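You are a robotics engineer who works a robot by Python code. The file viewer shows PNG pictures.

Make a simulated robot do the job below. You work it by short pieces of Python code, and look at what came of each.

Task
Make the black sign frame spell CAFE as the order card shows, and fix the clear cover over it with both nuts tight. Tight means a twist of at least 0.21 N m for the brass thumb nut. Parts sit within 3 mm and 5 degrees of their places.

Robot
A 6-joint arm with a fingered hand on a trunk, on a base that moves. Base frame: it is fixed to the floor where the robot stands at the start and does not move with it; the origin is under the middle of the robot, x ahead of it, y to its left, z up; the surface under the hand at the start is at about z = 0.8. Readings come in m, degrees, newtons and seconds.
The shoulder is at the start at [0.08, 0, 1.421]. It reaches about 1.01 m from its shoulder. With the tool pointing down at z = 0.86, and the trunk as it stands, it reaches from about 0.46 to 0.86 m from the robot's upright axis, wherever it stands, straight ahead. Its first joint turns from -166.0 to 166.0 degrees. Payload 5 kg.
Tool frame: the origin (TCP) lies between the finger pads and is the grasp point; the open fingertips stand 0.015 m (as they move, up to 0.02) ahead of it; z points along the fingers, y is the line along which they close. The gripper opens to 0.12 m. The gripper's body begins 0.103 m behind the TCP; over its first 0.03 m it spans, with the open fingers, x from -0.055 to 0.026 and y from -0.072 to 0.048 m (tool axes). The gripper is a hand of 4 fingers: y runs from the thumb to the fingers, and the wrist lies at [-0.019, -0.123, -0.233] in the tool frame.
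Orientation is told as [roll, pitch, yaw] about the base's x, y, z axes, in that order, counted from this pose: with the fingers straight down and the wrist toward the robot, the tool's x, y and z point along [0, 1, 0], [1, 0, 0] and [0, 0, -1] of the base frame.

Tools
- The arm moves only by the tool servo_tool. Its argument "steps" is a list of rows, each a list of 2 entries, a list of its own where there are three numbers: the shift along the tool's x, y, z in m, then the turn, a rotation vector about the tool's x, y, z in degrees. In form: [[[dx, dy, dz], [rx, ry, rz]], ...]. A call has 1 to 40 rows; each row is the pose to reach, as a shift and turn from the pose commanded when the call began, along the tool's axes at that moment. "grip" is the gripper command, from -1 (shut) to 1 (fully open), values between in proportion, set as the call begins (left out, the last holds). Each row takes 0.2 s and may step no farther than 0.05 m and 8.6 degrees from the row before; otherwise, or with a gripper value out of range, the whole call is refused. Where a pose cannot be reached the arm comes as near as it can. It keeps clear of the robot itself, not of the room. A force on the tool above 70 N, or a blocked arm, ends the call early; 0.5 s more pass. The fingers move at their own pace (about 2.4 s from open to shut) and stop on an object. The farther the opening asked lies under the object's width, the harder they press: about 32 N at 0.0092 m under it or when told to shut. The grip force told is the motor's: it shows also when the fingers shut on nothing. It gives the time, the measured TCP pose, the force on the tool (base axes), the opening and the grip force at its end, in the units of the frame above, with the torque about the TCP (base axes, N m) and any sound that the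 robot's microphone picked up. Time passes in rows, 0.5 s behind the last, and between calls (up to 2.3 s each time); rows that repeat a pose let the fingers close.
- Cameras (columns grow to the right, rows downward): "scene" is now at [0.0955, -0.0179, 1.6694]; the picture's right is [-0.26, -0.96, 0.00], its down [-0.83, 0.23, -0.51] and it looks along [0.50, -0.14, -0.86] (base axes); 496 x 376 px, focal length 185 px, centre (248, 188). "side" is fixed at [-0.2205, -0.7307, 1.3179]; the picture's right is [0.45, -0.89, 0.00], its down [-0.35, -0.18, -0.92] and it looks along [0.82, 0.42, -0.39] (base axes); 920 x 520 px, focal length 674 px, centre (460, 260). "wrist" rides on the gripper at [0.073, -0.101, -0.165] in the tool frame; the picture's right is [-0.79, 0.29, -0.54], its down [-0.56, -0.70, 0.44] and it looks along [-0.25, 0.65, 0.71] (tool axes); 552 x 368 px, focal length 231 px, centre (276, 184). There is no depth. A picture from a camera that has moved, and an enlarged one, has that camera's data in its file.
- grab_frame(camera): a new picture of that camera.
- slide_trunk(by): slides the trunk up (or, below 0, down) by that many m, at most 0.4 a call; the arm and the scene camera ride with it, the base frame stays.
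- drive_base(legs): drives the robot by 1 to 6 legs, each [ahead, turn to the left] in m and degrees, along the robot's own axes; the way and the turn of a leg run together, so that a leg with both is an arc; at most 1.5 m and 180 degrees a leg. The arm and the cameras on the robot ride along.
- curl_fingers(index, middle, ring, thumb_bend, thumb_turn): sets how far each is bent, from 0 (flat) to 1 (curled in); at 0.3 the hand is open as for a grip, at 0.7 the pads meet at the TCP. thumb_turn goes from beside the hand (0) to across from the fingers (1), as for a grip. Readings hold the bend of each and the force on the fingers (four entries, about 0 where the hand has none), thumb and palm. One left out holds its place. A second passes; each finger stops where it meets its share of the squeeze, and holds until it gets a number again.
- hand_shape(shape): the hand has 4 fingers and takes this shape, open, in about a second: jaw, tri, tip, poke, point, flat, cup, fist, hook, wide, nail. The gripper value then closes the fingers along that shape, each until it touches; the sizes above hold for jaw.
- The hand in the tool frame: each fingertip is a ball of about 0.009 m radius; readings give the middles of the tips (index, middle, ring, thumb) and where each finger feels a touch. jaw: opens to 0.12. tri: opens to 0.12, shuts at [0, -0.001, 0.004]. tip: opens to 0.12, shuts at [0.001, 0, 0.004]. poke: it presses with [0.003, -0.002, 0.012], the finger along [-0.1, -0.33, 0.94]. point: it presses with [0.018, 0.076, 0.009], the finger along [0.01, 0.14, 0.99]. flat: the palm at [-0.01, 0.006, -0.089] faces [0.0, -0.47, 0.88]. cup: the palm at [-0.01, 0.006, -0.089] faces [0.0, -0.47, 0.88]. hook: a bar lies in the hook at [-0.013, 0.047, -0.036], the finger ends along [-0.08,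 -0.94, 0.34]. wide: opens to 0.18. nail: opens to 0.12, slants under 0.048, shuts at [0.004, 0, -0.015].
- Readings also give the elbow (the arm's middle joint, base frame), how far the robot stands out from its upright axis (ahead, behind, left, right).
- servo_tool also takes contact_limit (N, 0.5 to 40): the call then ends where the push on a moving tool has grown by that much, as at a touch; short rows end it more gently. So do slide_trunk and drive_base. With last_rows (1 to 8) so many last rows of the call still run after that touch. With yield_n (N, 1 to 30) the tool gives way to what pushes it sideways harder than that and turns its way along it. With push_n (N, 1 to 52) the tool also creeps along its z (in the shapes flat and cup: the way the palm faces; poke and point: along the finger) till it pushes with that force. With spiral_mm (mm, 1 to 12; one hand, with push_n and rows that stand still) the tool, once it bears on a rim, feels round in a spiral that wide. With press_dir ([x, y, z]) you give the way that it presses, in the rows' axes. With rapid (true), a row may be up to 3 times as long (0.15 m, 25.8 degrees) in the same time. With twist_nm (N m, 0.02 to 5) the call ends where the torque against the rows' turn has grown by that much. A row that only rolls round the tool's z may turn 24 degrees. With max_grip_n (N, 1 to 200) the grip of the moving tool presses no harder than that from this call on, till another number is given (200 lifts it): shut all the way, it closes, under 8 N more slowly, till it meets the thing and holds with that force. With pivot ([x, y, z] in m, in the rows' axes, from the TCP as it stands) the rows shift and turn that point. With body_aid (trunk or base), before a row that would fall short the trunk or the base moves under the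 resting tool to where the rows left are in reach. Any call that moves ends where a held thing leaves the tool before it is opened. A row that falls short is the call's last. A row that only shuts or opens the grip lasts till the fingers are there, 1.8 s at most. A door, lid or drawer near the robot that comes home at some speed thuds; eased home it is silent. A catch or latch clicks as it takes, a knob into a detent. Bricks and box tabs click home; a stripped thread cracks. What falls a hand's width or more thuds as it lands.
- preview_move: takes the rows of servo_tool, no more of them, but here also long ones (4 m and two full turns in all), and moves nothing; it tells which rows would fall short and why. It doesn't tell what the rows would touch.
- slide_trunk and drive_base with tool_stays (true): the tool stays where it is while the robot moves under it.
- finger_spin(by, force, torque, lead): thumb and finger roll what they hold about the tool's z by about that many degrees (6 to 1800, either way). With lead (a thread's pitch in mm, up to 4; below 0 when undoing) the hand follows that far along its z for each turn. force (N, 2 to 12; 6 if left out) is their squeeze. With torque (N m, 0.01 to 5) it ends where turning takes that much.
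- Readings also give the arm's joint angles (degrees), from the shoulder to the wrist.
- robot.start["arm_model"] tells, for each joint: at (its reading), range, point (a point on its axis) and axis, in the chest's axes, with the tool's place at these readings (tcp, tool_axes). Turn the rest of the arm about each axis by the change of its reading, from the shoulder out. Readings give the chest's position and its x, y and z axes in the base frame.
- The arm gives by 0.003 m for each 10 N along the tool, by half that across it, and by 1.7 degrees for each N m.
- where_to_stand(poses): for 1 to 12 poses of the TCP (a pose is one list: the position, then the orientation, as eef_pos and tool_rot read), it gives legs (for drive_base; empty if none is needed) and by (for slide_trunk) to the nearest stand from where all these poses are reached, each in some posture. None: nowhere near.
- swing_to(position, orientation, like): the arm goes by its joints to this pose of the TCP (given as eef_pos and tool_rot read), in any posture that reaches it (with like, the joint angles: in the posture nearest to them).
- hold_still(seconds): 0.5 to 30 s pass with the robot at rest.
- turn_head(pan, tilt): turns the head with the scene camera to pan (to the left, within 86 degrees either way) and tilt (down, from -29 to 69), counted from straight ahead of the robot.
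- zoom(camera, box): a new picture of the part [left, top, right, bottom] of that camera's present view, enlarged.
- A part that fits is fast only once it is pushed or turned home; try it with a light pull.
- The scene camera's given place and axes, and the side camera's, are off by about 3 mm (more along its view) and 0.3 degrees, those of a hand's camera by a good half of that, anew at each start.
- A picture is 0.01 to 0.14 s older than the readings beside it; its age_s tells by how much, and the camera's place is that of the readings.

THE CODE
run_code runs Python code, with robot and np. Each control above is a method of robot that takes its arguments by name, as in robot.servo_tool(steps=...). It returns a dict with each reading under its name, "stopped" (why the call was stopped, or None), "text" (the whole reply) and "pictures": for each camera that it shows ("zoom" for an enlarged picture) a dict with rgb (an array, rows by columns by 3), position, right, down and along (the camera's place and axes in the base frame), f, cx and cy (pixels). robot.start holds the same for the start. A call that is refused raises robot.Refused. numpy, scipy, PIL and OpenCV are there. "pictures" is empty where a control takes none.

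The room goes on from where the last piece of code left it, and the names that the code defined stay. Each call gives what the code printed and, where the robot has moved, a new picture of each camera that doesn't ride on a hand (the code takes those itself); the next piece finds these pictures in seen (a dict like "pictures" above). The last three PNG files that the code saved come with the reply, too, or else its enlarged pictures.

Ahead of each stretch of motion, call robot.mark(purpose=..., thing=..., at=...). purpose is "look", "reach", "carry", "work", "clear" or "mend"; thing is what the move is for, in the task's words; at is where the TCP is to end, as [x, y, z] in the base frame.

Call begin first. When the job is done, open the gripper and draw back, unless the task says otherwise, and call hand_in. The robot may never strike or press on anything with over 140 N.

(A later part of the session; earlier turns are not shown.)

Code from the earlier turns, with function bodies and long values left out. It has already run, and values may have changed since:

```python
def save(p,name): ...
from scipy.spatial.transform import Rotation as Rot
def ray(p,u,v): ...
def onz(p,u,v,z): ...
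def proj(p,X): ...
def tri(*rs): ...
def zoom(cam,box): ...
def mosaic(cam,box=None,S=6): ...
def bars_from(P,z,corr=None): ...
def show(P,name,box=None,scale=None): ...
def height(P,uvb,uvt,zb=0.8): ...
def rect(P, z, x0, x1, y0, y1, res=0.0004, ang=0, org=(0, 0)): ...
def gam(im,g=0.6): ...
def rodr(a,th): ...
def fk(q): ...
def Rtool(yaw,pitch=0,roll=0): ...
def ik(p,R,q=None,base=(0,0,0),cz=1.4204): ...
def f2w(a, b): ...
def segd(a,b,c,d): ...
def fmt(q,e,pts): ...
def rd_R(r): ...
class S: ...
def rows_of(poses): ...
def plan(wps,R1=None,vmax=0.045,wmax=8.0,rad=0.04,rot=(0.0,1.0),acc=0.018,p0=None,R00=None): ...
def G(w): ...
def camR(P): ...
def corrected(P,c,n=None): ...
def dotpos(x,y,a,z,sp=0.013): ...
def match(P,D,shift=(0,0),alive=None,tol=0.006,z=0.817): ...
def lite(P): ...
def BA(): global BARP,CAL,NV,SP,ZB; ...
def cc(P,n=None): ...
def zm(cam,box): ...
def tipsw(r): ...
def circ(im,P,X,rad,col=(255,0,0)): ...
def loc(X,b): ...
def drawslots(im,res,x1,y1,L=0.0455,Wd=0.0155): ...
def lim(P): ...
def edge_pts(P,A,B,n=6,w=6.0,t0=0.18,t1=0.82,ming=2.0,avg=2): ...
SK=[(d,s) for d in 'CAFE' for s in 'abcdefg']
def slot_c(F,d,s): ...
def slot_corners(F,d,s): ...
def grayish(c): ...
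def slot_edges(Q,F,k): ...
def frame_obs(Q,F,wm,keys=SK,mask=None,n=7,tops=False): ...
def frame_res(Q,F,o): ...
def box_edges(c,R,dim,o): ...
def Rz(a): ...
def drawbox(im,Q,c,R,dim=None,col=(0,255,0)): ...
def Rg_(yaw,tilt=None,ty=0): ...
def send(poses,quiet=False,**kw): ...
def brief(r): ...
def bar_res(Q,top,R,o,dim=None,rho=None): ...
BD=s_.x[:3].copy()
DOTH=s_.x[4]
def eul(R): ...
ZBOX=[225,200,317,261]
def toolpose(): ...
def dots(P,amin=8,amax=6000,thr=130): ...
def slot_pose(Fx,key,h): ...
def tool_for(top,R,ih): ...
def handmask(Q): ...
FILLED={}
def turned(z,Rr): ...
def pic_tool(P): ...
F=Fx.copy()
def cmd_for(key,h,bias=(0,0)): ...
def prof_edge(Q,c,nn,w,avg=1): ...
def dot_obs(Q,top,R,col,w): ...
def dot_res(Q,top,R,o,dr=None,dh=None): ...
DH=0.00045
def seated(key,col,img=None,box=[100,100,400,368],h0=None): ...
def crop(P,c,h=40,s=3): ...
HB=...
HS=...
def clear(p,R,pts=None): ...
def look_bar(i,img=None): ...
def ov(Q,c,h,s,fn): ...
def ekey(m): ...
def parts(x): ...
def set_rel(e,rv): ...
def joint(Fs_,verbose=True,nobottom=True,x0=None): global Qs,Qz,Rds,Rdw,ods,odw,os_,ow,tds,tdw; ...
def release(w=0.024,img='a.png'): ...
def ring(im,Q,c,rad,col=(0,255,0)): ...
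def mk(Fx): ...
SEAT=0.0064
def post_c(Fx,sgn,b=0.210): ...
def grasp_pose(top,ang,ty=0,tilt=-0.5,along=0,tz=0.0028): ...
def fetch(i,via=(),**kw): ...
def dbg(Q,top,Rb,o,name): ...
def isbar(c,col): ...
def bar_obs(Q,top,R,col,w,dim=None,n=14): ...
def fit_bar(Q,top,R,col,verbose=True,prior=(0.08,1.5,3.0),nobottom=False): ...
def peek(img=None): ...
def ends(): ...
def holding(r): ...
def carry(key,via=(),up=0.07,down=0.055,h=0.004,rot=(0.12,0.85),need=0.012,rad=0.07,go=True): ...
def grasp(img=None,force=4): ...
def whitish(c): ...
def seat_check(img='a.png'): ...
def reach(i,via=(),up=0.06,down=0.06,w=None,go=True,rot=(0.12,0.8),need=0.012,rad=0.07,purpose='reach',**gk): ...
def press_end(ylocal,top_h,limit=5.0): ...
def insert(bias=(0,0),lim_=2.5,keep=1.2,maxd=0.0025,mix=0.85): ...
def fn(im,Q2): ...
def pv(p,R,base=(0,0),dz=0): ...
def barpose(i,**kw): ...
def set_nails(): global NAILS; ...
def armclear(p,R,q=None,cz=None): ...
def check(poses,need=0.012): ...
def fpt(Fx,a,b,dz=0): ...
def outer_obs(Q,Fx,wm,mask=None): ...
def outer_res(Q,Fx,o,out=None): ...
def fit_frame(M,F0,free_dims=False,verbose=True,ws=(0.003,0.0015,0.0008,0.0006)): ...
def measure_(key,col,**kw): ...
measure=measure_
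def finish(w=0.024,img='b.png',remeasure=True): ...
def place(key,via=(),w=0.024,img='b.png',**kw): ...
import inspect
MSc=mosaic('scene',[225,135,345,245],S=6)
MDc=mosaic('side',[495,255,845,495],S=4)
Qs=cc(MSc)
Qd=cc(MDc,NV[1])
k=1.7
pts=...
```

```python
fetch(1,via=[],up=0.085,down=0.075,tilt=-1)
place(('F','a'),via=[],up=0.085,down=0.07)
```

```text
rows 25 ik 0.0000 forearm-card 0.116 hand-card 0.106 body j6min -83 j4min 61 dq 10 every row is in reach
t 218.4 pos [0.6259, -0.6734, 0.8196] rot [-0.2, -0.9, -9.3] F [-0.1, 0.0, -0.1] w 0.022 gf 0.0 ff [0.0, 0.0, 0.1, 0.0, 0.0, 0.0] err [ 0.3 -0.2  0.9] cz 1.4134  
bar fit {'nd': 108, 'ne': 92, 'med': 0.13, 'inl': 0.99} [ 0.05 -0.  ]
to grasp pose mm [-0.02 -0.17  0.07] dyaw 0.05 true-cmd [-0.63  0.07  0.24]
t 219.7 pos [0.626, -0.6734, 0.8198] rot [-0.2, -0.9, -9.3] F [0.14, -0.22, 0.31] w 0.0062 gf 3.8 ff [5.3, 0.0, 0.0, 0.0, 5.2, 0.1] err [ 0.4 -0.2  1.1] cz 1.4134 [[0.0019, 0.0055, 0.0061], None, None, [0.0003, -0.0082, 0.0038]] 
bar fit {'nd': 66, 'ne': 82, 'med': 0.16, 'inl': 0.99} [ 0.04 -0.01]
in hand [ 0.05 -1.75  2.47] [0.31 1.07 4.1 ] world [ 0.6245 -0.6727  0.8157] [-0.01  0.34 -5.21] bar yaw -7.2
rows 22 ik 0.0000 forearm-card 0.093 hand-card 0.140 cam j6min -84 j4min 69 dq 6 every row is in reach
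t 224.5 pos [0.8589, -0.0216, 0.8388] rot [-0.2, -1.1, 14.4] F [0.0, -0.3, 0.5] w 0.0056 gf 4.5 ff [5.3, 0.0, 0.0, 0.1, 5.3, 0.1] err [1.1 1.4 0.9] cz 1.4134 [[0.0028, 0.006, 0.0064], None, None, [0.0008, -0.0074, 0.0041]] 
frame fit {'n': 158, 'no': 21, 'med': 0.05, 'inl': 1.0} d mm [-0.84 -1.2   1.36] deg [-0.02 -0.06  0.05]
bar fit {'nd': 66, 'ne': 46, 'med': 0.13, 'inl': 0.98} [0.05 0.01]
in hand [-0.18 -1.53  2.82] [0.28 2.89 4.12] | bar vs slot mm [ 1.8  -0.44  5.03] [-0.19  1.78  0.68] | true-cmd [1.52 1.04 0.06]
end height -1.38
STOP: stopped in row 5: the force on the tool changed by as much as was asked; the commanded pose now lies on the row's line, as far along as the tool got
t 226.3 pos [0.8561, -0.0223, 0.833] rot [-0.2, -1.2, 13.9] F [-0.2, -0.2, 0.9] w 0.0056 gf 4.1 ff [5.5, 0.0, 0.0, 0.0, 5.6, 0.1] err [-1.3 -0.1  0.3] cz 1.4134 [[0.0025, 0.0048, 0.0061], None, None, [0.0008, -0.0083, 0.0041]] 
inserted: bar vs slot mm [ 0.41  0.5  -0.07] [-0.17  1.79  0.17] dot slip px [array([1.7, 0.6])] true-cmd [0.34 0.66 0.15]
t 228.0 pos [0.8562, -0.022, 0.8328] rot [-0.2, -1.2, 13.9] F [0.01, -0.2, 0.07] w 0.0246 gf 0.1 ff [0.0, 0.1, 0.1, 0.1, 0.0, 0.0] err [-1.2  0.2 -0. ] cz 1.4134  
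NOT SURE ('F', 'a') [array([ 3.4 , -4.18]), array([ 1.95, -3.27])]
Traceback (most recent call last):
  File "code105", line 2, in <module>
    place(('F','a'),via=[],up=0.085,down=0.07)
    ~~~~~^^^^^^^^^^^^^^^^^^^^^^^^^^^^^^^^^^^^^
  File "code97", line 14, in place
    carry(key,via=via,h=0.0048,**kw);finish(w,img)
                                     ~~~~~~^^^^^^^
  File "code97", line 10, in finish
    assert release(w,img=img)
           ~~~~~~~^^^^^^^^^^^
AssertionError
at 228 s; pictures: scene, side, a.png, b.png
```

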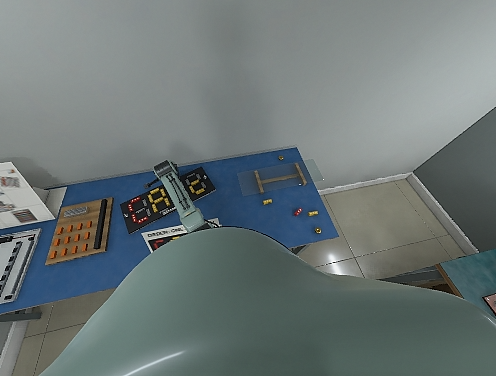

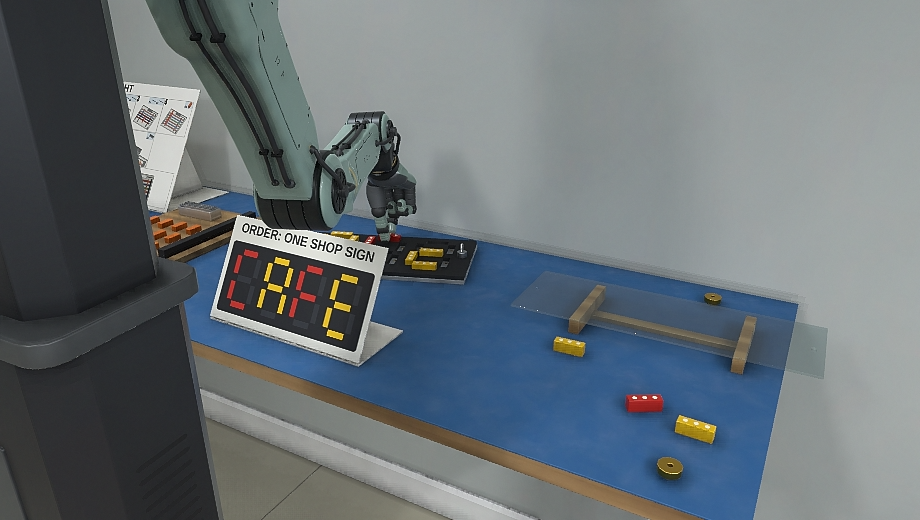

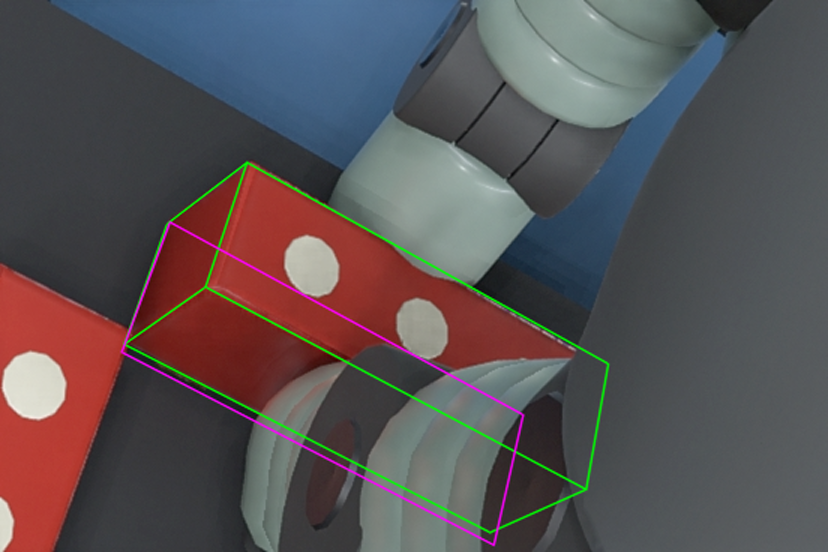

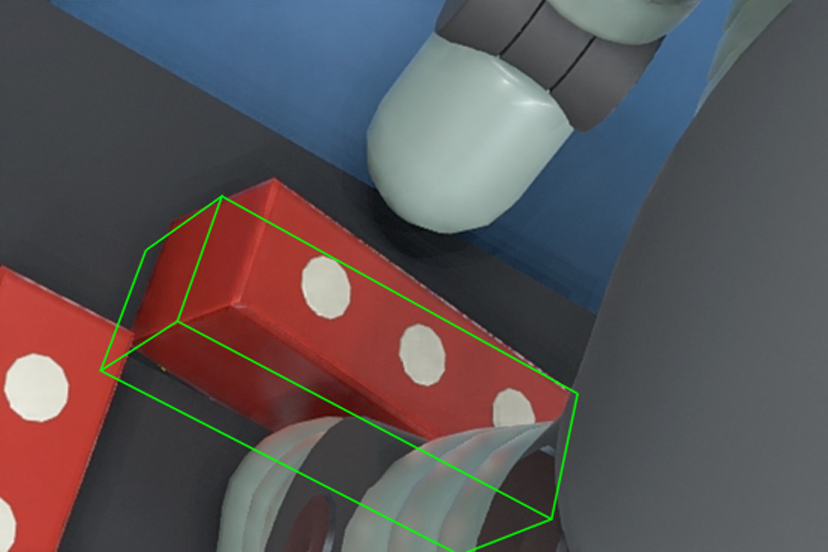

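```python
M=mosaic('wrist',[100,100,400,368],S=3);z=zm('wrist',ZBOX)
Q,Fx,Rr,o,rr=fit_frame(M,F,verbose=False);Qz=turned(z,Rr)
td,Rd=slot_pose(Fx,S.key,-SEAT)
top,Rb,o=fit_bar(Qz,td+Rd@[0,-0.002,0.003],Rd@Rot.from_euler('x',7,degrees=True).as_matrix(),'R',prior=(3,5,1.5),nobottom=True)
print(Rd.T@(top-td)*1e3,eul(Rd.T@Rb))
for sy in (-1,1): print('end',sy,np.round(Rd.T@(top+Rb@[0,sy*0.022,-BD[2]]-td+[0,0,BD[2]-SEAT])*1e3,2))
dbg(Qz,top,Rb,o,'a.png')
zs=zm('side',[340,210,460,280]);show(gam(zs['rgb'],0.8),'b.png')
```

```text
bar fit {'nd': 92, 'ne': 29, 'med': 0.12, 'inl': 1.0} [0.03 0.01]
[ 0.5634 -1.9405  2.5095] [ 9.45  0.07 -0.78]
end -1 [  0.28 -20.94  -7.28]
end 1 [ 0.88 22.46 -0.05]
at 228 s; pictures: a.png, b.png
```

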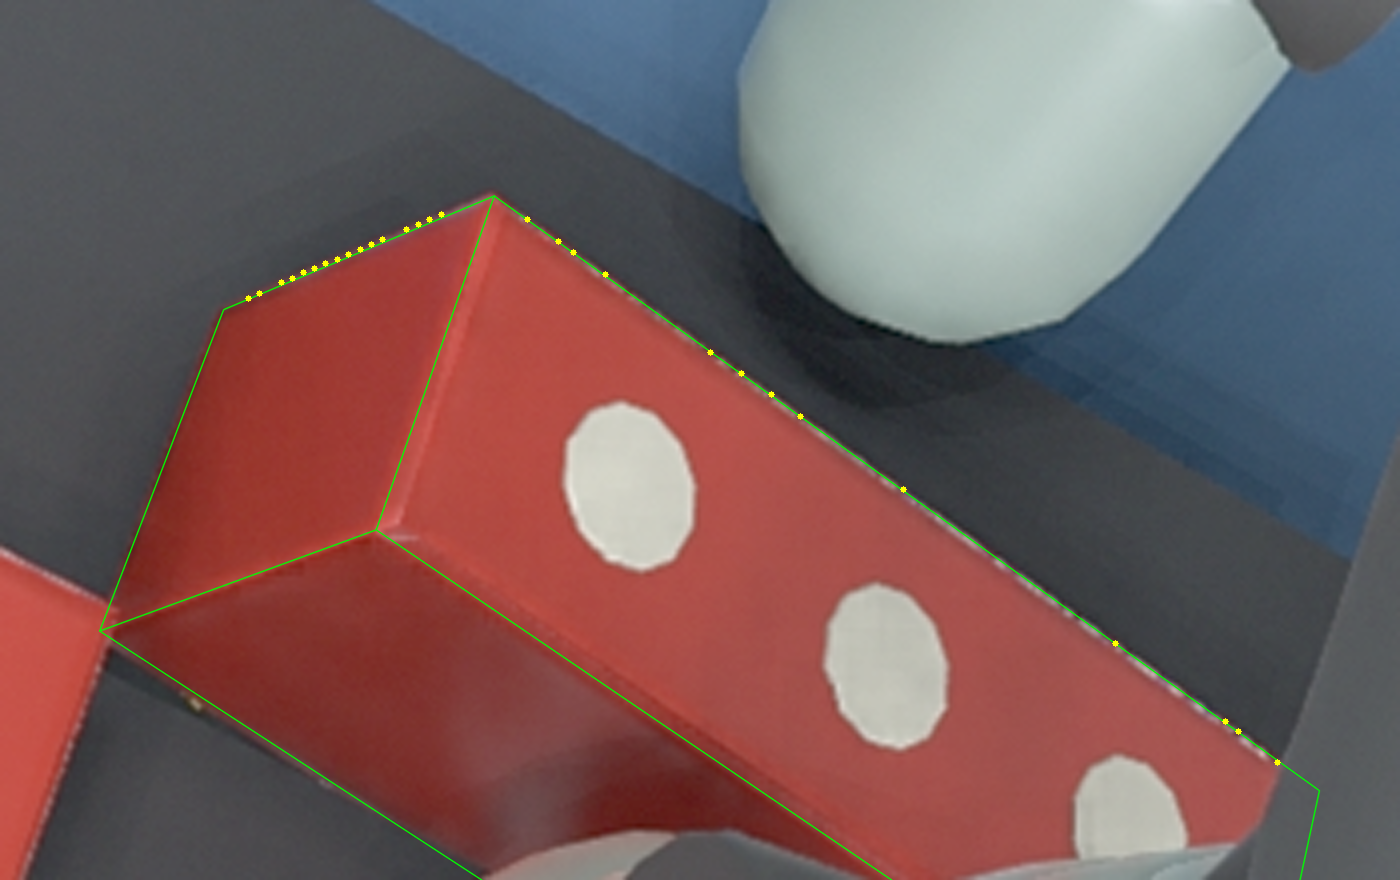

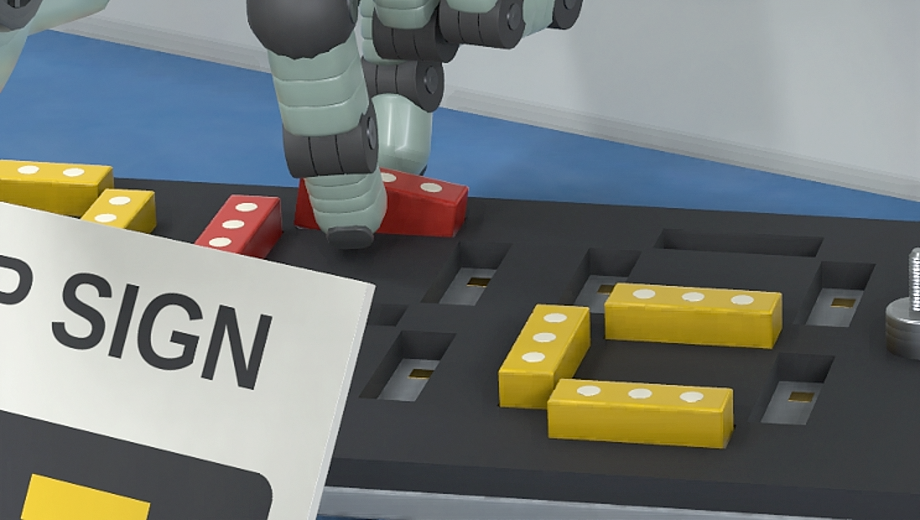

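```python
def press_drag(a,b,hend=0.0093,limit=5.0):
    """index tip from a=(x,y,h) to b in slot coordinates, then straight down"""
    M=mosaic('wrist',[100,100,400,368],S=3);Q,Fx,Rr,o,rr=fit_frame(M,F,verbose=False)
    tp,tR=pic_tool(M);piv=np.array(S.r['eef_pos']);tp=piv+Rr@(tp-piv);tR=Rr@tR
    C,v=slot_c(Fx,*S.key);Rd=slot_pose(Fx,S.key,0)[1];t=np.array(S.r['fingertips'][0])
    tip=tp+tR@(t+[0,0.0012,0.0125]);a=np.array(a);b=np.array(b);p0=S.p.copy()
    f=lambda x:p0+C+Rd@np.array(x)-tip
    print('tip now',np.round(Rd.T@(tip-C)*1e3,1))
    zt=f(a)[2]+0.003
    poses=plan([np.r_[p0[:2],zt],np.r_[f(a)[:2],zt],f(a)],vmax=0.012,acc=0.008,rad=0.004)
    robot.mark(purpose='mend',thing={'Y':'yellow','R':'red'}[S.col]+' bar',at=list(map(float,f([b[0],b[1],hend]))))
    r=send(poses,contact_limit=limit);assert not r['stopped']
    return send([(f(a+(b-a)*t_),S.R) for t_ in (0.25,0.5,0.75,1)]+[(f([b[0],b[1],hend]),S.R)],contact_limit=limit)
r=press_drag((0.004,0.011,0.0165),(0.0,0.009,0.0115))
seat_check('a.png')
zs=zm('side',[340,210,460,280]);show(gam(zs['rgb'],0.8),'b.png')
```

```text
tip now [24.9  0.6  2.5]
t 230.0 pos [0.834, -0.019, 0.8464] rot [-0.2, -1.2, 13.9] F [0.0, 0.3, -0.2] w 0.0245 gf 0.0 ff [0.1, 0.1, 0.0, 0.0, 0.1, 0.0] err [-0.3 -0.3 -0.5] cz 1.4134  
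t 231.3 pos [0.83, -0.0223, 0.8416] rot [-0.2, -1.4, 13.9] F [0.1, -0.3, 2.2] w 0.0245 gf 0.1 ff [2.0, 0.0, 0.0, 0.0, 0.0, 0.0] err [-1.1 -0.5  1.9] cz 1.4135 [[0.0052, 0.0235, 0.016], None, None, None] 
NOT SURE ('F', 'a') [array([-0.12,  0.25])]
at 231 s; pictures: scene, side, a.png, b.png
```

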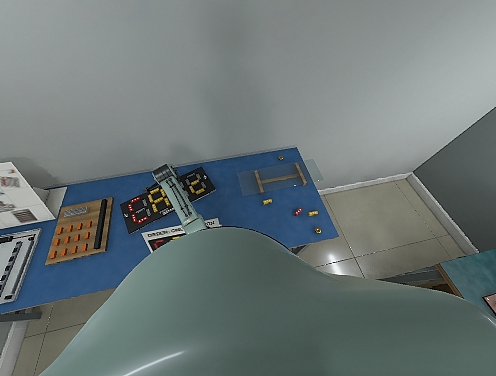

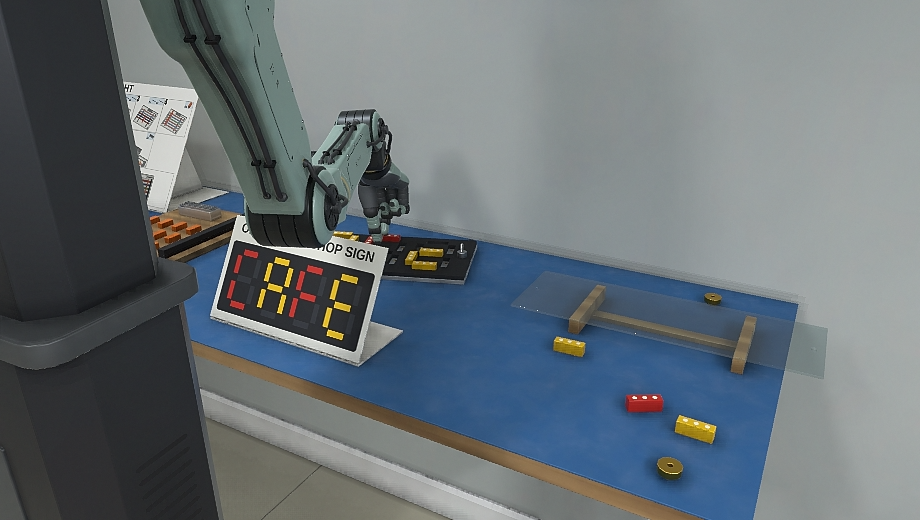

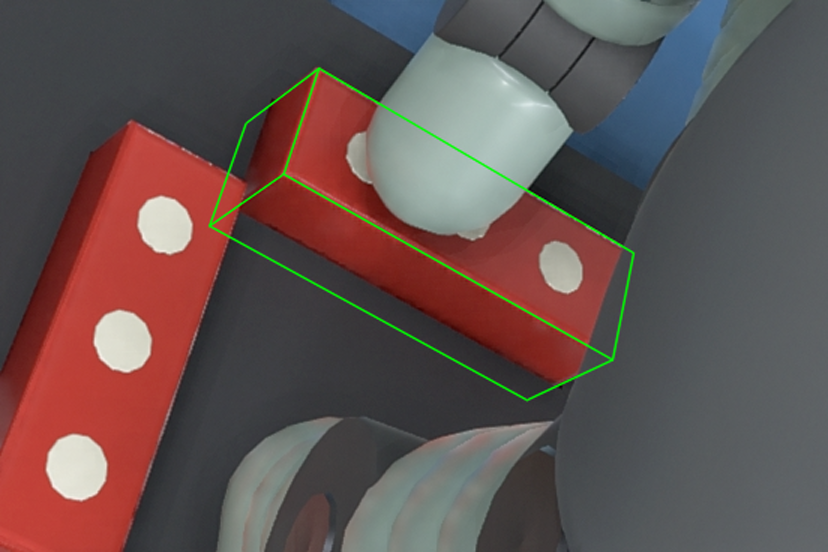

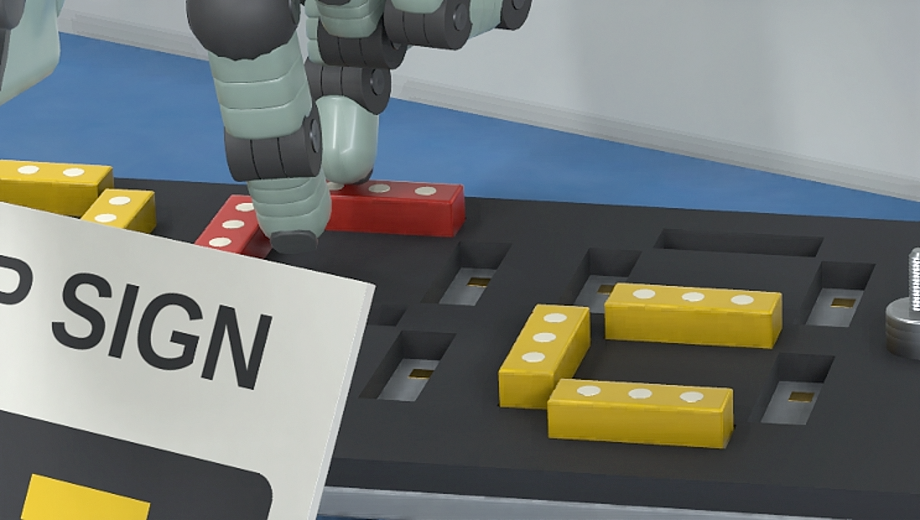

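```python
FILLED[('F','a')]='R'
S.neu=np.array([0.0,0.0004])
def finish(w=0.024,img='b.png',remeasure=True):
    if remeasure: S.ih=S.ih0;measure(S.key,S.col)
    e=S.m['e'];assert abs(e[:2]).max()<0.003 and 0.002<e[2]<0.008
    set_nails();r=insert(bias=(0,0.00015))
    e,sl=peek('a.png')
    if r['stopped']: S.p=S.p+[0,0,S.offF[2]]
    else: S.neu=0.6*S.neu+0.4*S.offF[:2]
    assert e[2]<0.0009 and abs(e[:2]).max()<0.0013 and all(np.linalg.norm(s_)<4 for s_ in sl),'check the insertion'
    assert not (r['stopped'] and e[2]>-0.0005),'touched the rim'
    assert release(w,img=img)
S.off=S.offB.copy()
for via in ([],[[0.72,-0.35,0.917]]):
    poses=reach(2,via=via,up=0.075,down=0.075,tilt=-1,go=False)
```

```text
rows 21 ik 0.0000 forearm-card 0.096 hand-card 0.108 body j6min -105 j4min 79 dq 8 every row is in reach
rows 21 ik 0.0000 forearm-card 0.096 hand-card 0.137 cam j6min -104 j4min 79 dq 7 every row is in reach
at 231 s; pictures: scene, side
```

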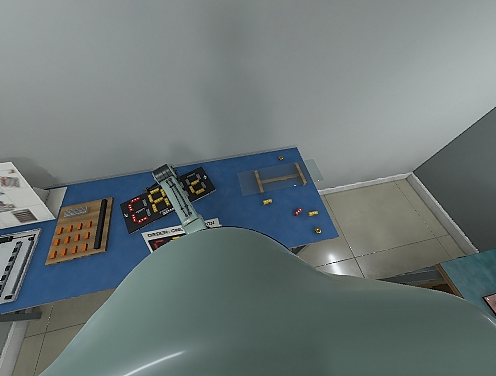

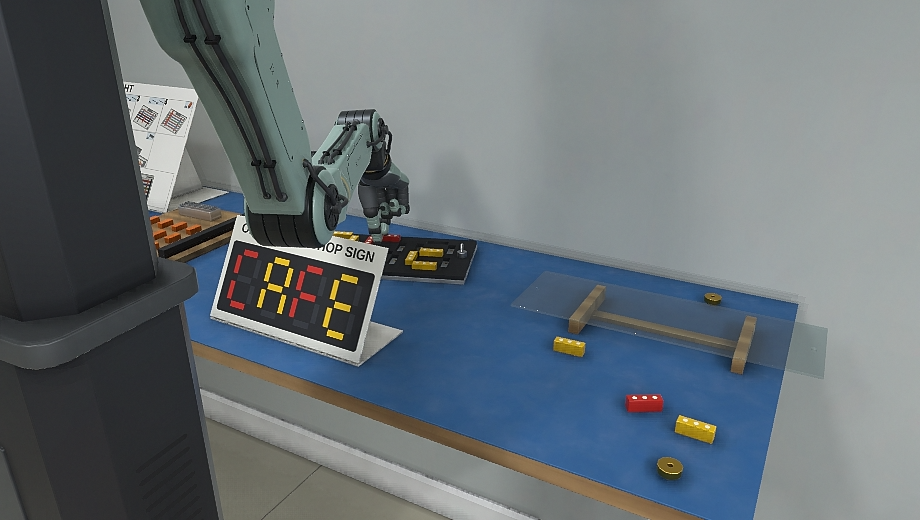

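```python
fetch(2,via=[],up=0.075,down=0.075,tilt=-1)
place(('F','g'),via=[],up=0.085,down=0.07)
```

```text
rows 21 ik 0.0000 forearm-card 0.096 hand-card 0.108 body j6min -105 j4min 79 dq 8 every row is in reach
t 235.8 pos [0.529, -0.6159, 0.8196] rot [0.0, -1.1, 25.9] F [0.0, 0.0, -0.2] w 0.0241 gf 0.0 ff [0.1, 0.0, 0.0, 0.0, 0.1, 0.0] err [ 0.8 -0.6  0.9] cz 1.4134  
bar fit {'nd': 108, 'ne': 78, 'med': 0.14, 'inl': 0.98} [0.04 0.03]
to grasp pose mm [-0.59 -0.03 -0.11] dyaw 0.13 true-cmd [-0.05  0.    0.39]
t 236.9 pos [0.5291, -0.6159, 0.8199] rot [-0.1, -1.1, 25.8] F [0.07, 0.2, 0.45] w 0.0123 gf 3.7 ff [3.7, 0.0, 0.1, 0.0, 3.8, 0.1] err [ 0.9 -0.6  1.2] cz 1.4134 [[0.0021, 0.0053, 0.0048], None, None, [0.0018, -0.0091, 0.0027]] 
bar fit {'nd': 85, 'ne': 83, 'med': 0.14, 'inl': 0.99} [0.04 0.  ]
in hand [ 0.97 -2.51  2.29] [ 0.45 -0.55  4.56] world [ 0.5267 -0.6164  0.8167] [ 0.27 -1.57 30.42] bar yaw 28.1
rows 20 ik 0.0000 forearm-card 0.087 hand-card 0.098 upper j6min -106 j4min 84 dq 7 every row is in reach
t 241.4 pos [0.7966, -0.0429, 0.8387] rot [-0.6, 0.6, 13.8] F [0.4, 0.1, -0.3] w 0.0074 gf 4.3 ff [5.0, 0.0, 0.0, 0.0, 5.0, 0.1] err [-1.1  0.6  1.1] cz 1.4134 [[0.0024, 0.0054, 0.0053], None, None, [0.0008, -0.0088, 0.0035]] 
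frame fit {'n': 175, 'no': 19, 'med': 0.06, 'inl': 1.0} d mm [-1.9  -1.52  0.48] deg [-0.06  0.09 -0.  ]
bar fit {'nd': 63, 'ne': 46, 'med': 0.09, 'inl': 0.98} [ 0.03 -0.  ]
in hand [ 0.76 -1.47  3.54] [0.37 1.72 1.18] | bar vs slot mm [ 1.12 -0.77  4.49] [-0.45  2.24 -2.89] | true-cmd [0.48 0.61 0.44]
end height -2.29
t 242.8 pos [0.7962, -0.0433, 0.8324] rot [-0.8, -0.1, 16.5] F [-0.2, -0.7, 1.4] w 0.0076 gf 4.3 ff [6.5, 0.0, 0.0, 0.0, 5.0, 0.0] err [-0.4 -0.5  1.5] cz 1.4134 [[0.0026, 0.0075, 0.008], None, None, [0.0004, -0.0082, 0.0033]] 
inserted: bar vs slot mm [ 0.45  0.26 -2.16] [-0.46  1.58 -0.15] dot slip px [array([-0.5,  1.1])] true-cmd [0.48 0.71 0.58]
t 244.3 pos [0.7961, -0.0436, 0.8311] rot [-0.8, 0.0, 16.5] F [-0.05, -0.36, 2.0] w 0.0306 gf 4.1 ff [0.0, 0.0, 0.0, 0.1, 1.0, 0.0] err [-0.5 -0.8  0.2] cz 1.4134 [None, None, None, [0.0049, -0.0274, 0.0154]] 
SEATED ('F', 'g') [array([-0.3 ,  0.44]), array([-0.31,  0.47])]
at 244 s; pictures: scene, side, a.png, b.png
```

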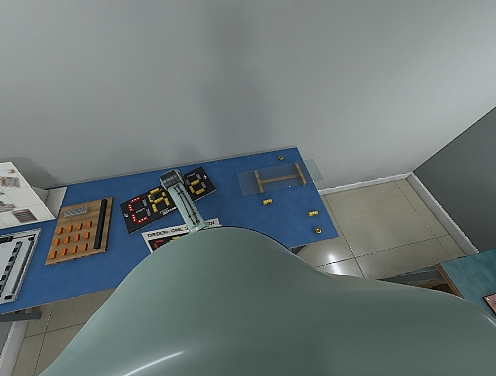

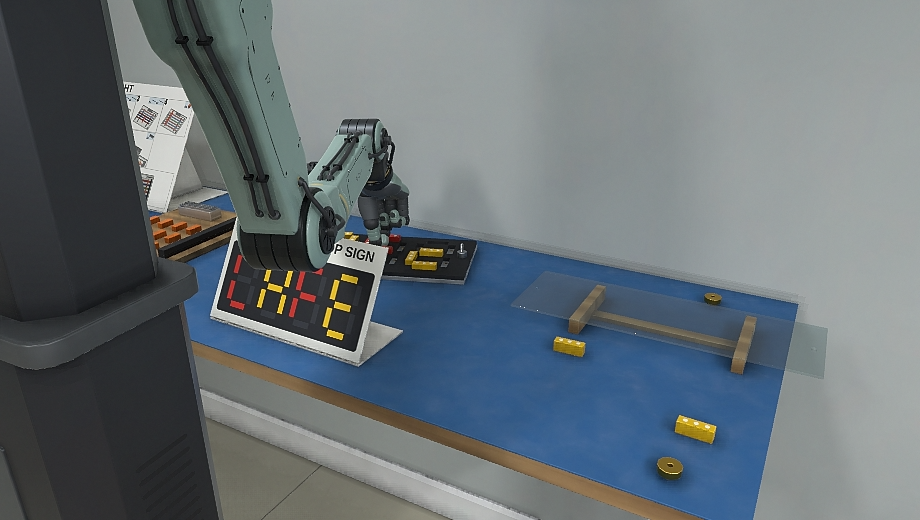

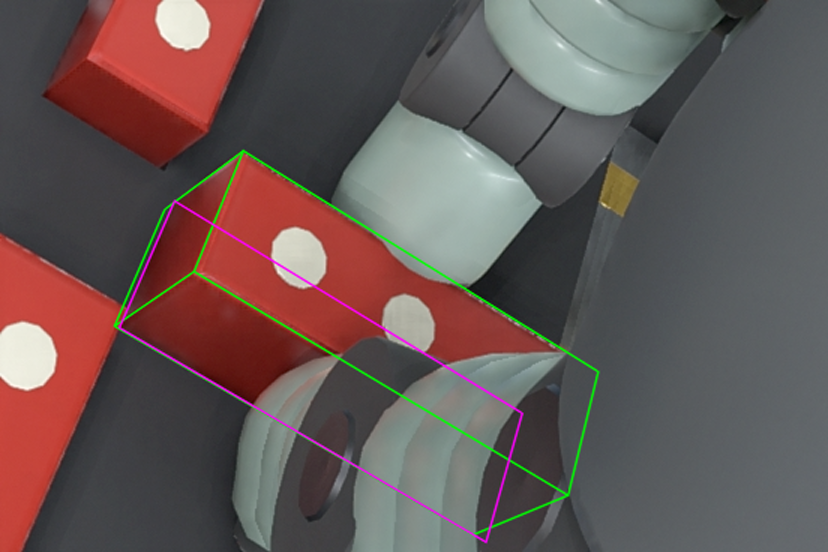

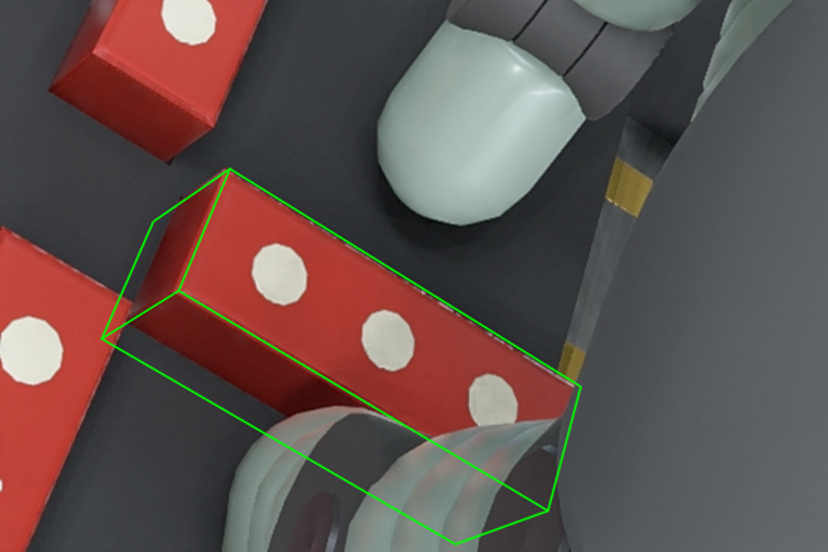

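```python
fetch(8,via=[],up=0.08,down=0.075,tilt=-1)
S.offF=np.r_[S.neu,-0.0005]
poses=carry(('E','f'),via=[],up=0.085,down=0.07,h=0.0048,go=False)
```

```text
rows 17 ik 0.0000 forearm-card 0.091 hand-card 0.102 body j6min -83 j4min 85 dq 7 every row is in reach
t 248.2 pos [0.6198, -0.4842, 0.8189] rot [0.2, -1.1, -0.8] F [0.3, 0.7, 0.7] w 0.0245 gf 0.1 ff [0.1, 0.0, 0.1, 0.1, 0.0, 0.1] err [-1.   0.4  0.3] cz 1.4134  
bar fit {'nd': 108, 'ne': 98, 'med': 0.13, 'inl': 0.99} [-0.17  0.02]
to grasp pose mm [-0.34  0.29  0.58] dyaw 0.05 true-cmd [-0.06 -0.31 -0.25]
t 249.9 pos [0.6199, -0.4844, 0.8192] rot [0.2, -1.3, -0.7] F [-0.1, -0.25, 0.03] w 0.012 gf 4.3 ff [3.3, 0.1, 0.0, 0.0, 3.4, 0.0] err [-0.5 -0.1 -0. ] cz 1.4134 [[0.0016, 0.0072, 0.0047], None, None, [-0.0004, -0.0071, 0.0031]] 
bar fit {'nd': 85, 'ne': 88, 'med': 0.08, 'inl': 0.99} [-0.15 -0.01]
in hand [ 0.74 -0.84  1.8 ] [0.06 2.21 3.35] world [ 0.6203 -0.4837  0.8156] [-0.02  1.06  2.67] bar yaw 1.3
rows 17 ik 0.0000 forearm-card 0.110 hand-card 0.121 body j6min -103 j4min 35 dq 14 every row is in reach
[[ 0.6204 -0.4843  0.8359]
 [ 0.6228 -0.4803  0.8688]
 [ 0.6364 -0.4569  0.8974]
 [ 0.6561 -0.4232  0.9047]
 [ 0.6762 -0.3887  0.905 ]
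 [ 0.6963 -0.3542  0.9052]
 [ 0.7164 -0.3197  0.9055]
 [ 0.7366 -0.2852  0.9058]
 [ 0.7567 -0.2507  0.906 ]
 [ 0.7768 -0.2162  0.9063]
 [ 0.797  -0.1817  0.9066]
 [ 0.8171 -0.1472  0.9062]
 [ 0.8359 -0.115   0.8954]
 [ 0.8444 -0.1003  0.8716]
 [ 0.8453 -0.0988  0.8517]
 [ 0.8453 -0.0988  0.8417]
 [ 0.8453 -0.0988  0.8372]]
at 250 s; pictures: scene, side, 1166_zoom.png, 1168_zoom.png
```

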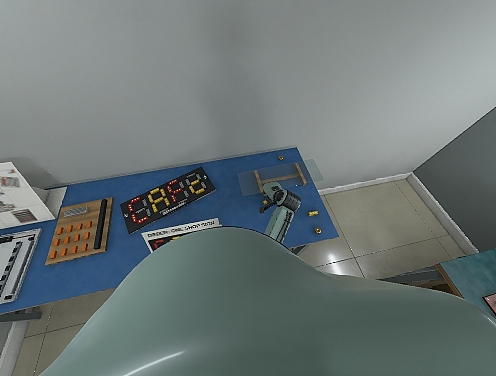

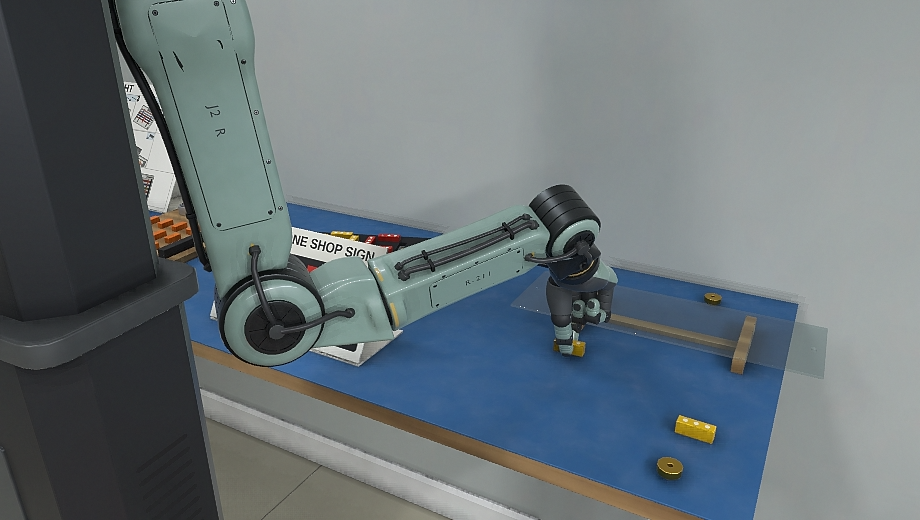

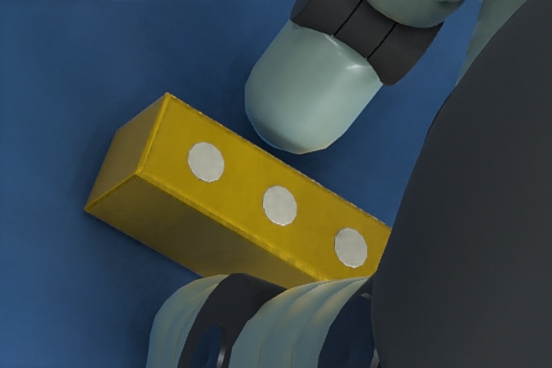

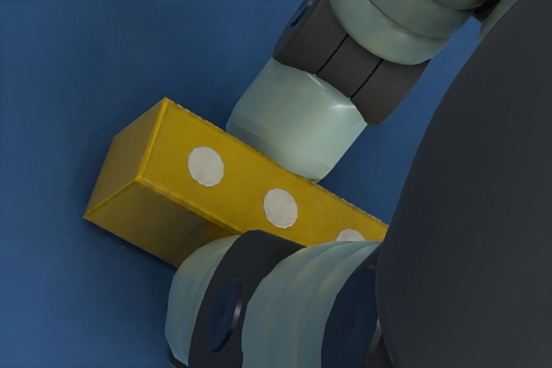

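```python
place(('E','f'),via=[],up=0.085,down=0.07)
```

```text
rows 16 ik 0.0000 forearm-card 0.111 hand-card 0.124 body j6min -103 j4min 37 dq 15 every row is in reach
t 253.6 pos [0.8444, -0.0991, 0.8373] rot [0.1, -2.2, -74.5] F [0.6, -0.2, -0.6] w 0.0119 gf 3.8 ff [3.4, 0.0, 0.1, 0.0, 3.4, 0.0] err [-0.6  0.   0.1] cz 1.4134 [[0.0018, 0.0075, 0.005], None, None, [0.001, -0.0068, 0.0028]] 
frame fit {'n': 135, 'no': 3, 'med': 0.07, 'inl': 0.99} d mm [-0.17  0.1   0.77] deg [ 0.03 -0.01  0.02]
bar fit {'nd': 82, 'ne': 48, 'med': 0.15, 'inl': 0.98} [-0.41 -0.  ]
in hand [ 1.1  -0.89  1.73] [0.2  1.83 2.96] | bar vs slot mm [-0.41 -0.26  5.08] [ 0.07 -0.36  0.54] | true-cmd [-0.17  1.1  -0.3 ]
end height -0.03
t 254.7 pos [0.8449, -0.0976, 0.8322] rot [0.1, -2.2, -75.1] F [0.0, 0.4, 0.2] w 0.0119 gf 4.0 ff [3.4, 0.0, 0.1, 0.0, 3.4, 0.1] err [-0.3  1.3  0.1] cz 1.4134 [[0.0019, 0.0069, 0.0051], None, None, [0.0017, -0.0072, 0.0031]] 
inserted: bar vs slot mm [-0.57  0.7  -0.28] [ 0.13 -0.36  0.08] dot slip px [array([-0.2,  0.3]), array([0. , 0.1])] true-cmd [ 0.39  1.27 -0.56]
t 256.4 pos [0.8447, -0.0977, 0.8324] rot [0.1, -2.2, -75.1] F [-0.01, -0.25, 0.06] w 0.0242 gf 0.1 ff [0.0, 0.1, 0.0, 0.0, 0.2, 0.0] err [-0.5  1.2  0.3] cz 1.4134  
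SEATED ('E', 'f') [array([-0.25,  0.32]), array([-0.09,  0.32]), array([-0.01,  0.33])]
at 256 s; pictures: scene, side, a.png, b.png
```

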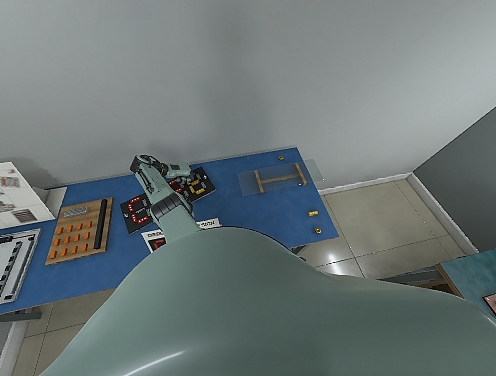

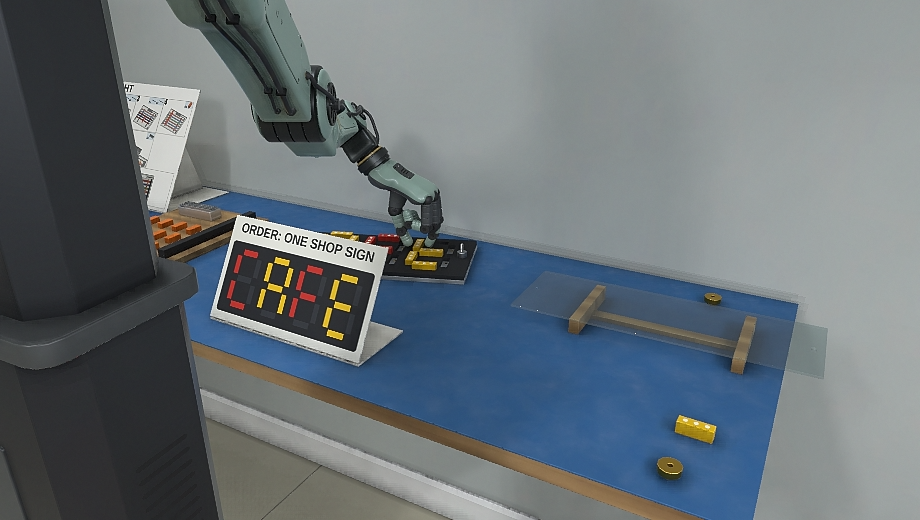

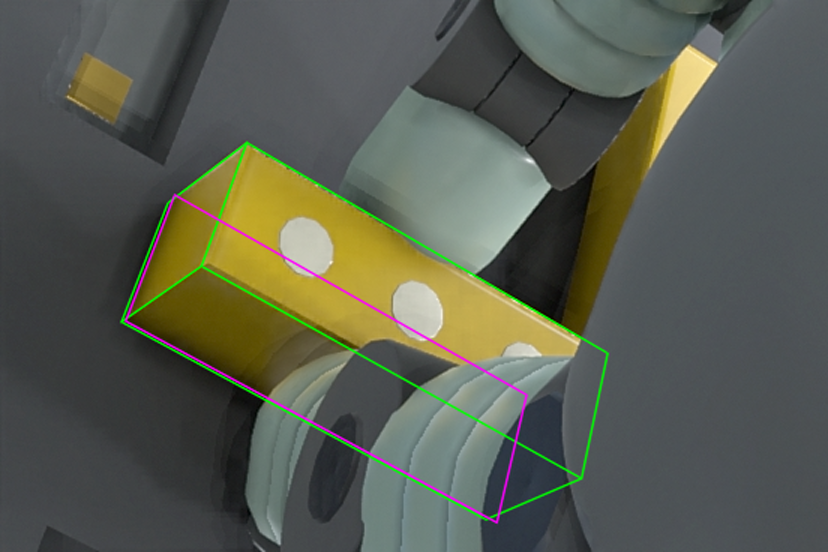

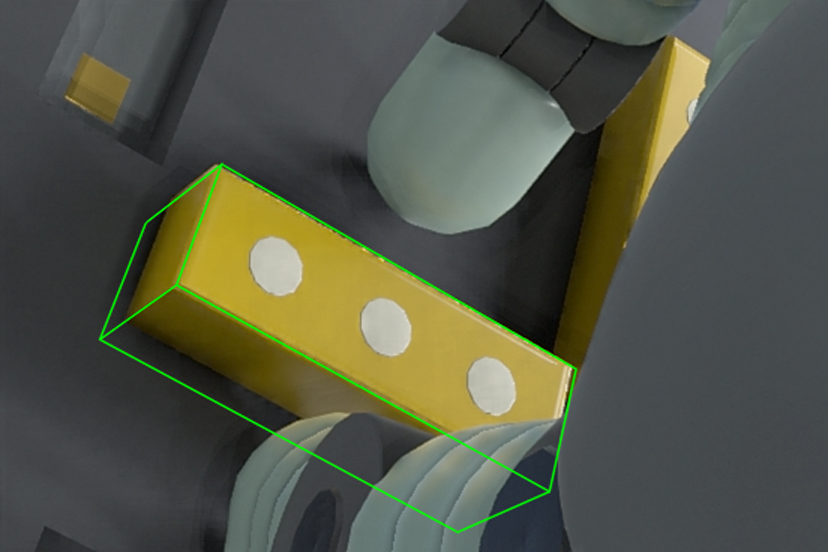

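```python
print(S.neu);S.neu=np.array([0.0002,0.0006])
fetch(0,via=[],up=0.085,down=0.075,tilt=-1)
place(('E','a'),via=[],up=0.085,down=0.07)
```

```text
[0.0003 0.0008]
rows 21 ik 0.0000 forearm-card 0.112 hand-card 0.120 body j6min -104 j4min 40 dq 14 every row is in reach
t 261.1 pos [0.502, -0.6827, 0.8198] rot [0.2, -1.2, -5.6] F [0.4, 0.4, -1.0] w 0.0243 gf 0.0 ff [0.0, 0.1, 0.1, 0.1, 0.0, 0.1] err [ 0.6 -0.1  0.9] cz 1.4134  
bar fit {'nd': 108, 'ne': 100, 'med': 0.1, 'inl': 0.99} [-0.2  -0.01]
to grasp pose mm [0.14 0.62 0.33] dyaw -0.27 true-cmd [-0.41 -0.76 -0.24]
t 262.7 pos [0.5014, -0.682, 0.8187] rot [0.1, -1.2, -5.6] F [-0.17, 0.14, 0.33] w 0.0097 gf 3.8 ff [4.5, 0.1, 0.0, 0.1, 4.5, 0.0] err [-0.1  0.  -0.5] cz 1.4134 [[0.002, 0.0064, 0.0054], None, None, [0.0004, -0.0077, 0.0032]] 
bar fit {'nd': 80, 'ne': 76, 'med': 0.09, 'inl': 0.99} [-0.18 -0.  ]
in hand [ 0.21 -1.78  2.17] [0.06 0.8  3.96] world [ 0.5005 -0.6824  0.8155] [ 0.04 -0.38 -1.75] bar yaw -3.6
rows 21 ik 0.0000 forearm-card 0.095 hand-card 0.136 cam j6min -93 j4min 68 dq 7 every row is in reach
t 267.4 pos [0.8874, -0.1178, 0.8389] rot [0.0, -0.7, 14.8] F [-0.4, 0.5, -0.2] w 0.0084 gf 3.8 ff [3.7, 0.0, 0.0, 0.0, 3.6, 0.1] err [-0.7  1.   1.3] cz 1.4134 [[0.002, 0.0061, 0.0052], None, None, [0.0009, -0.008, 0.0044]] 
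frame fit {'n': 60, 'no': 15, 'med': 0.04, 'inl': 1.0} d mm [-1.25 -0.48  0.44] deg [ 0.03 -0.06  0.  ]
bar fit {'nd': 70, 'ne': 53, 'med': 0.17, 'inl': 0.98} [-0.16  0.01]
in hand [ 0.54 -1.57  2.62] [0.07 2.66 1.74] | bar vs slot mm [-0.17  0.7   5.27] [-0.04  1.97 -1.44] | true-cmd [0.01 1.41 0.41]
end height -1.3
STOP: stopped in row 5: the force on the tool changed by as much as was asked; the commanded pose now lies on the row's line, as far along as the tool got
t 269.0 pos [0.8869, -0.1194, 0.8335] rot [-0.3, -1.2, 15.7] F [0.1, -0.1, 0.3] w 0.0069 gf 4.2 ff [4.1, 0.0, 0.0, 0.0, 4.3, 0.0] err [-1.3 -0.9  0.1] cz 1.4134 [[0.002, 0.0062, 0.0053], None, None, [0.0009, -0.0083, 0.0039]] 
inserted: bar vs slot mm [ 0.3  -0.05  1.32] [-0.32  1.56 -0.46] dot slip px [array([-0.6,  3.2])] true-cmd [0.44 0.71 0.63]
Traceback (most recent call last):
  File "code112", line 3, in <module>
    place(('E','a'),via=[],up=0.085,down=0.07)
    ~~~~~^^^^^^^^^^^^^^^^^^^^^^^^^^^^^^^^^^^^^
  File "code97", line 14, in place
    carry(key,via=via,h=0.0048,**kw);finish(w,img)
                                     ~~~~~~^^^^^^^
  File "code108", line 10, in finish
    assert e[2]<0.0009 and abs(e[:2]).max()<0.0013 and all(np.linalg.norm(s_)<4 for s_ in sl),'check the insertion'
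           ^^^^^^^^^^^^^^^^^^^^^^^^^^^^^^^^^^^^^^^^^^^^^^^^^^^^^^^^^^^^^^^^^^^^^^^^^^^^^^^^^^
AssertionError: check the insertion
at 269 s; pictures: scene, side, a.png
```

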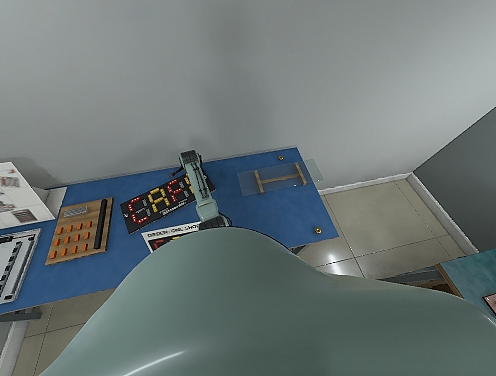

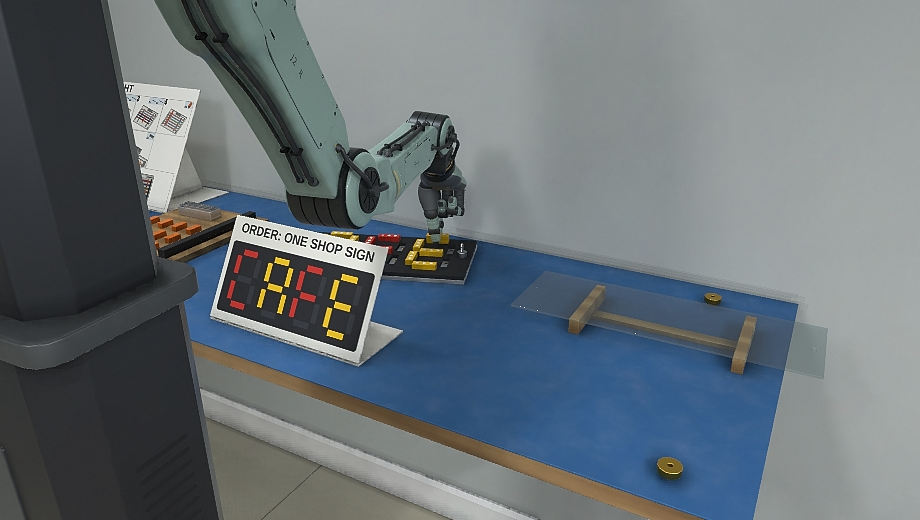

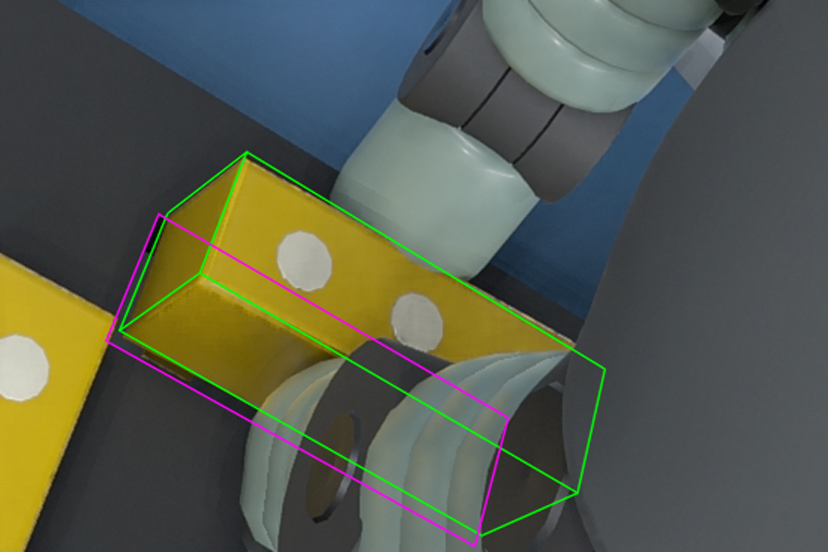

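```python
ends();print(SK, S.p)
zs=zm('side',[385,210,485,268]);show(gam(zs['rgb'],0.8),'b.png')
```

```text
bar fit {'nd': 64, 'ne': 23, 'med': 0.12, 'inl': 0.98} [-0.22  0.  ]
[-1.59 -0.5   1.01]
end -1 [  1.68 -22.87   1.35]
end 1 [ 0.92 21.11  0.13]
[('C', 'a'), ('C', 'b'), ('C', 'c'), ('C', 'd'), ('C', 'e'), ('C', 'f'), ('C', 'g'), ('A', 'a'), ('A', 'b'), ('A', 'c'), ('A', 'd'), ('A', 'e'), ('A', 'f'), ('A', 'g'), ('F', 'a'), ('F', 'b'), ('F', 'c'), ('F', 'd'), ('F', 'e'), ('F', 'f'), ('F', 'g'), ('E', 'a'), ('E', 'b'), ('E', 'c'), ('E', 'd'), ('E', 'e'), ('E', 'f'), ('E', 'g')] [ 0.8882 -0.1185  0.834 ]
at 269 s; pictures: a.png, b.png
```

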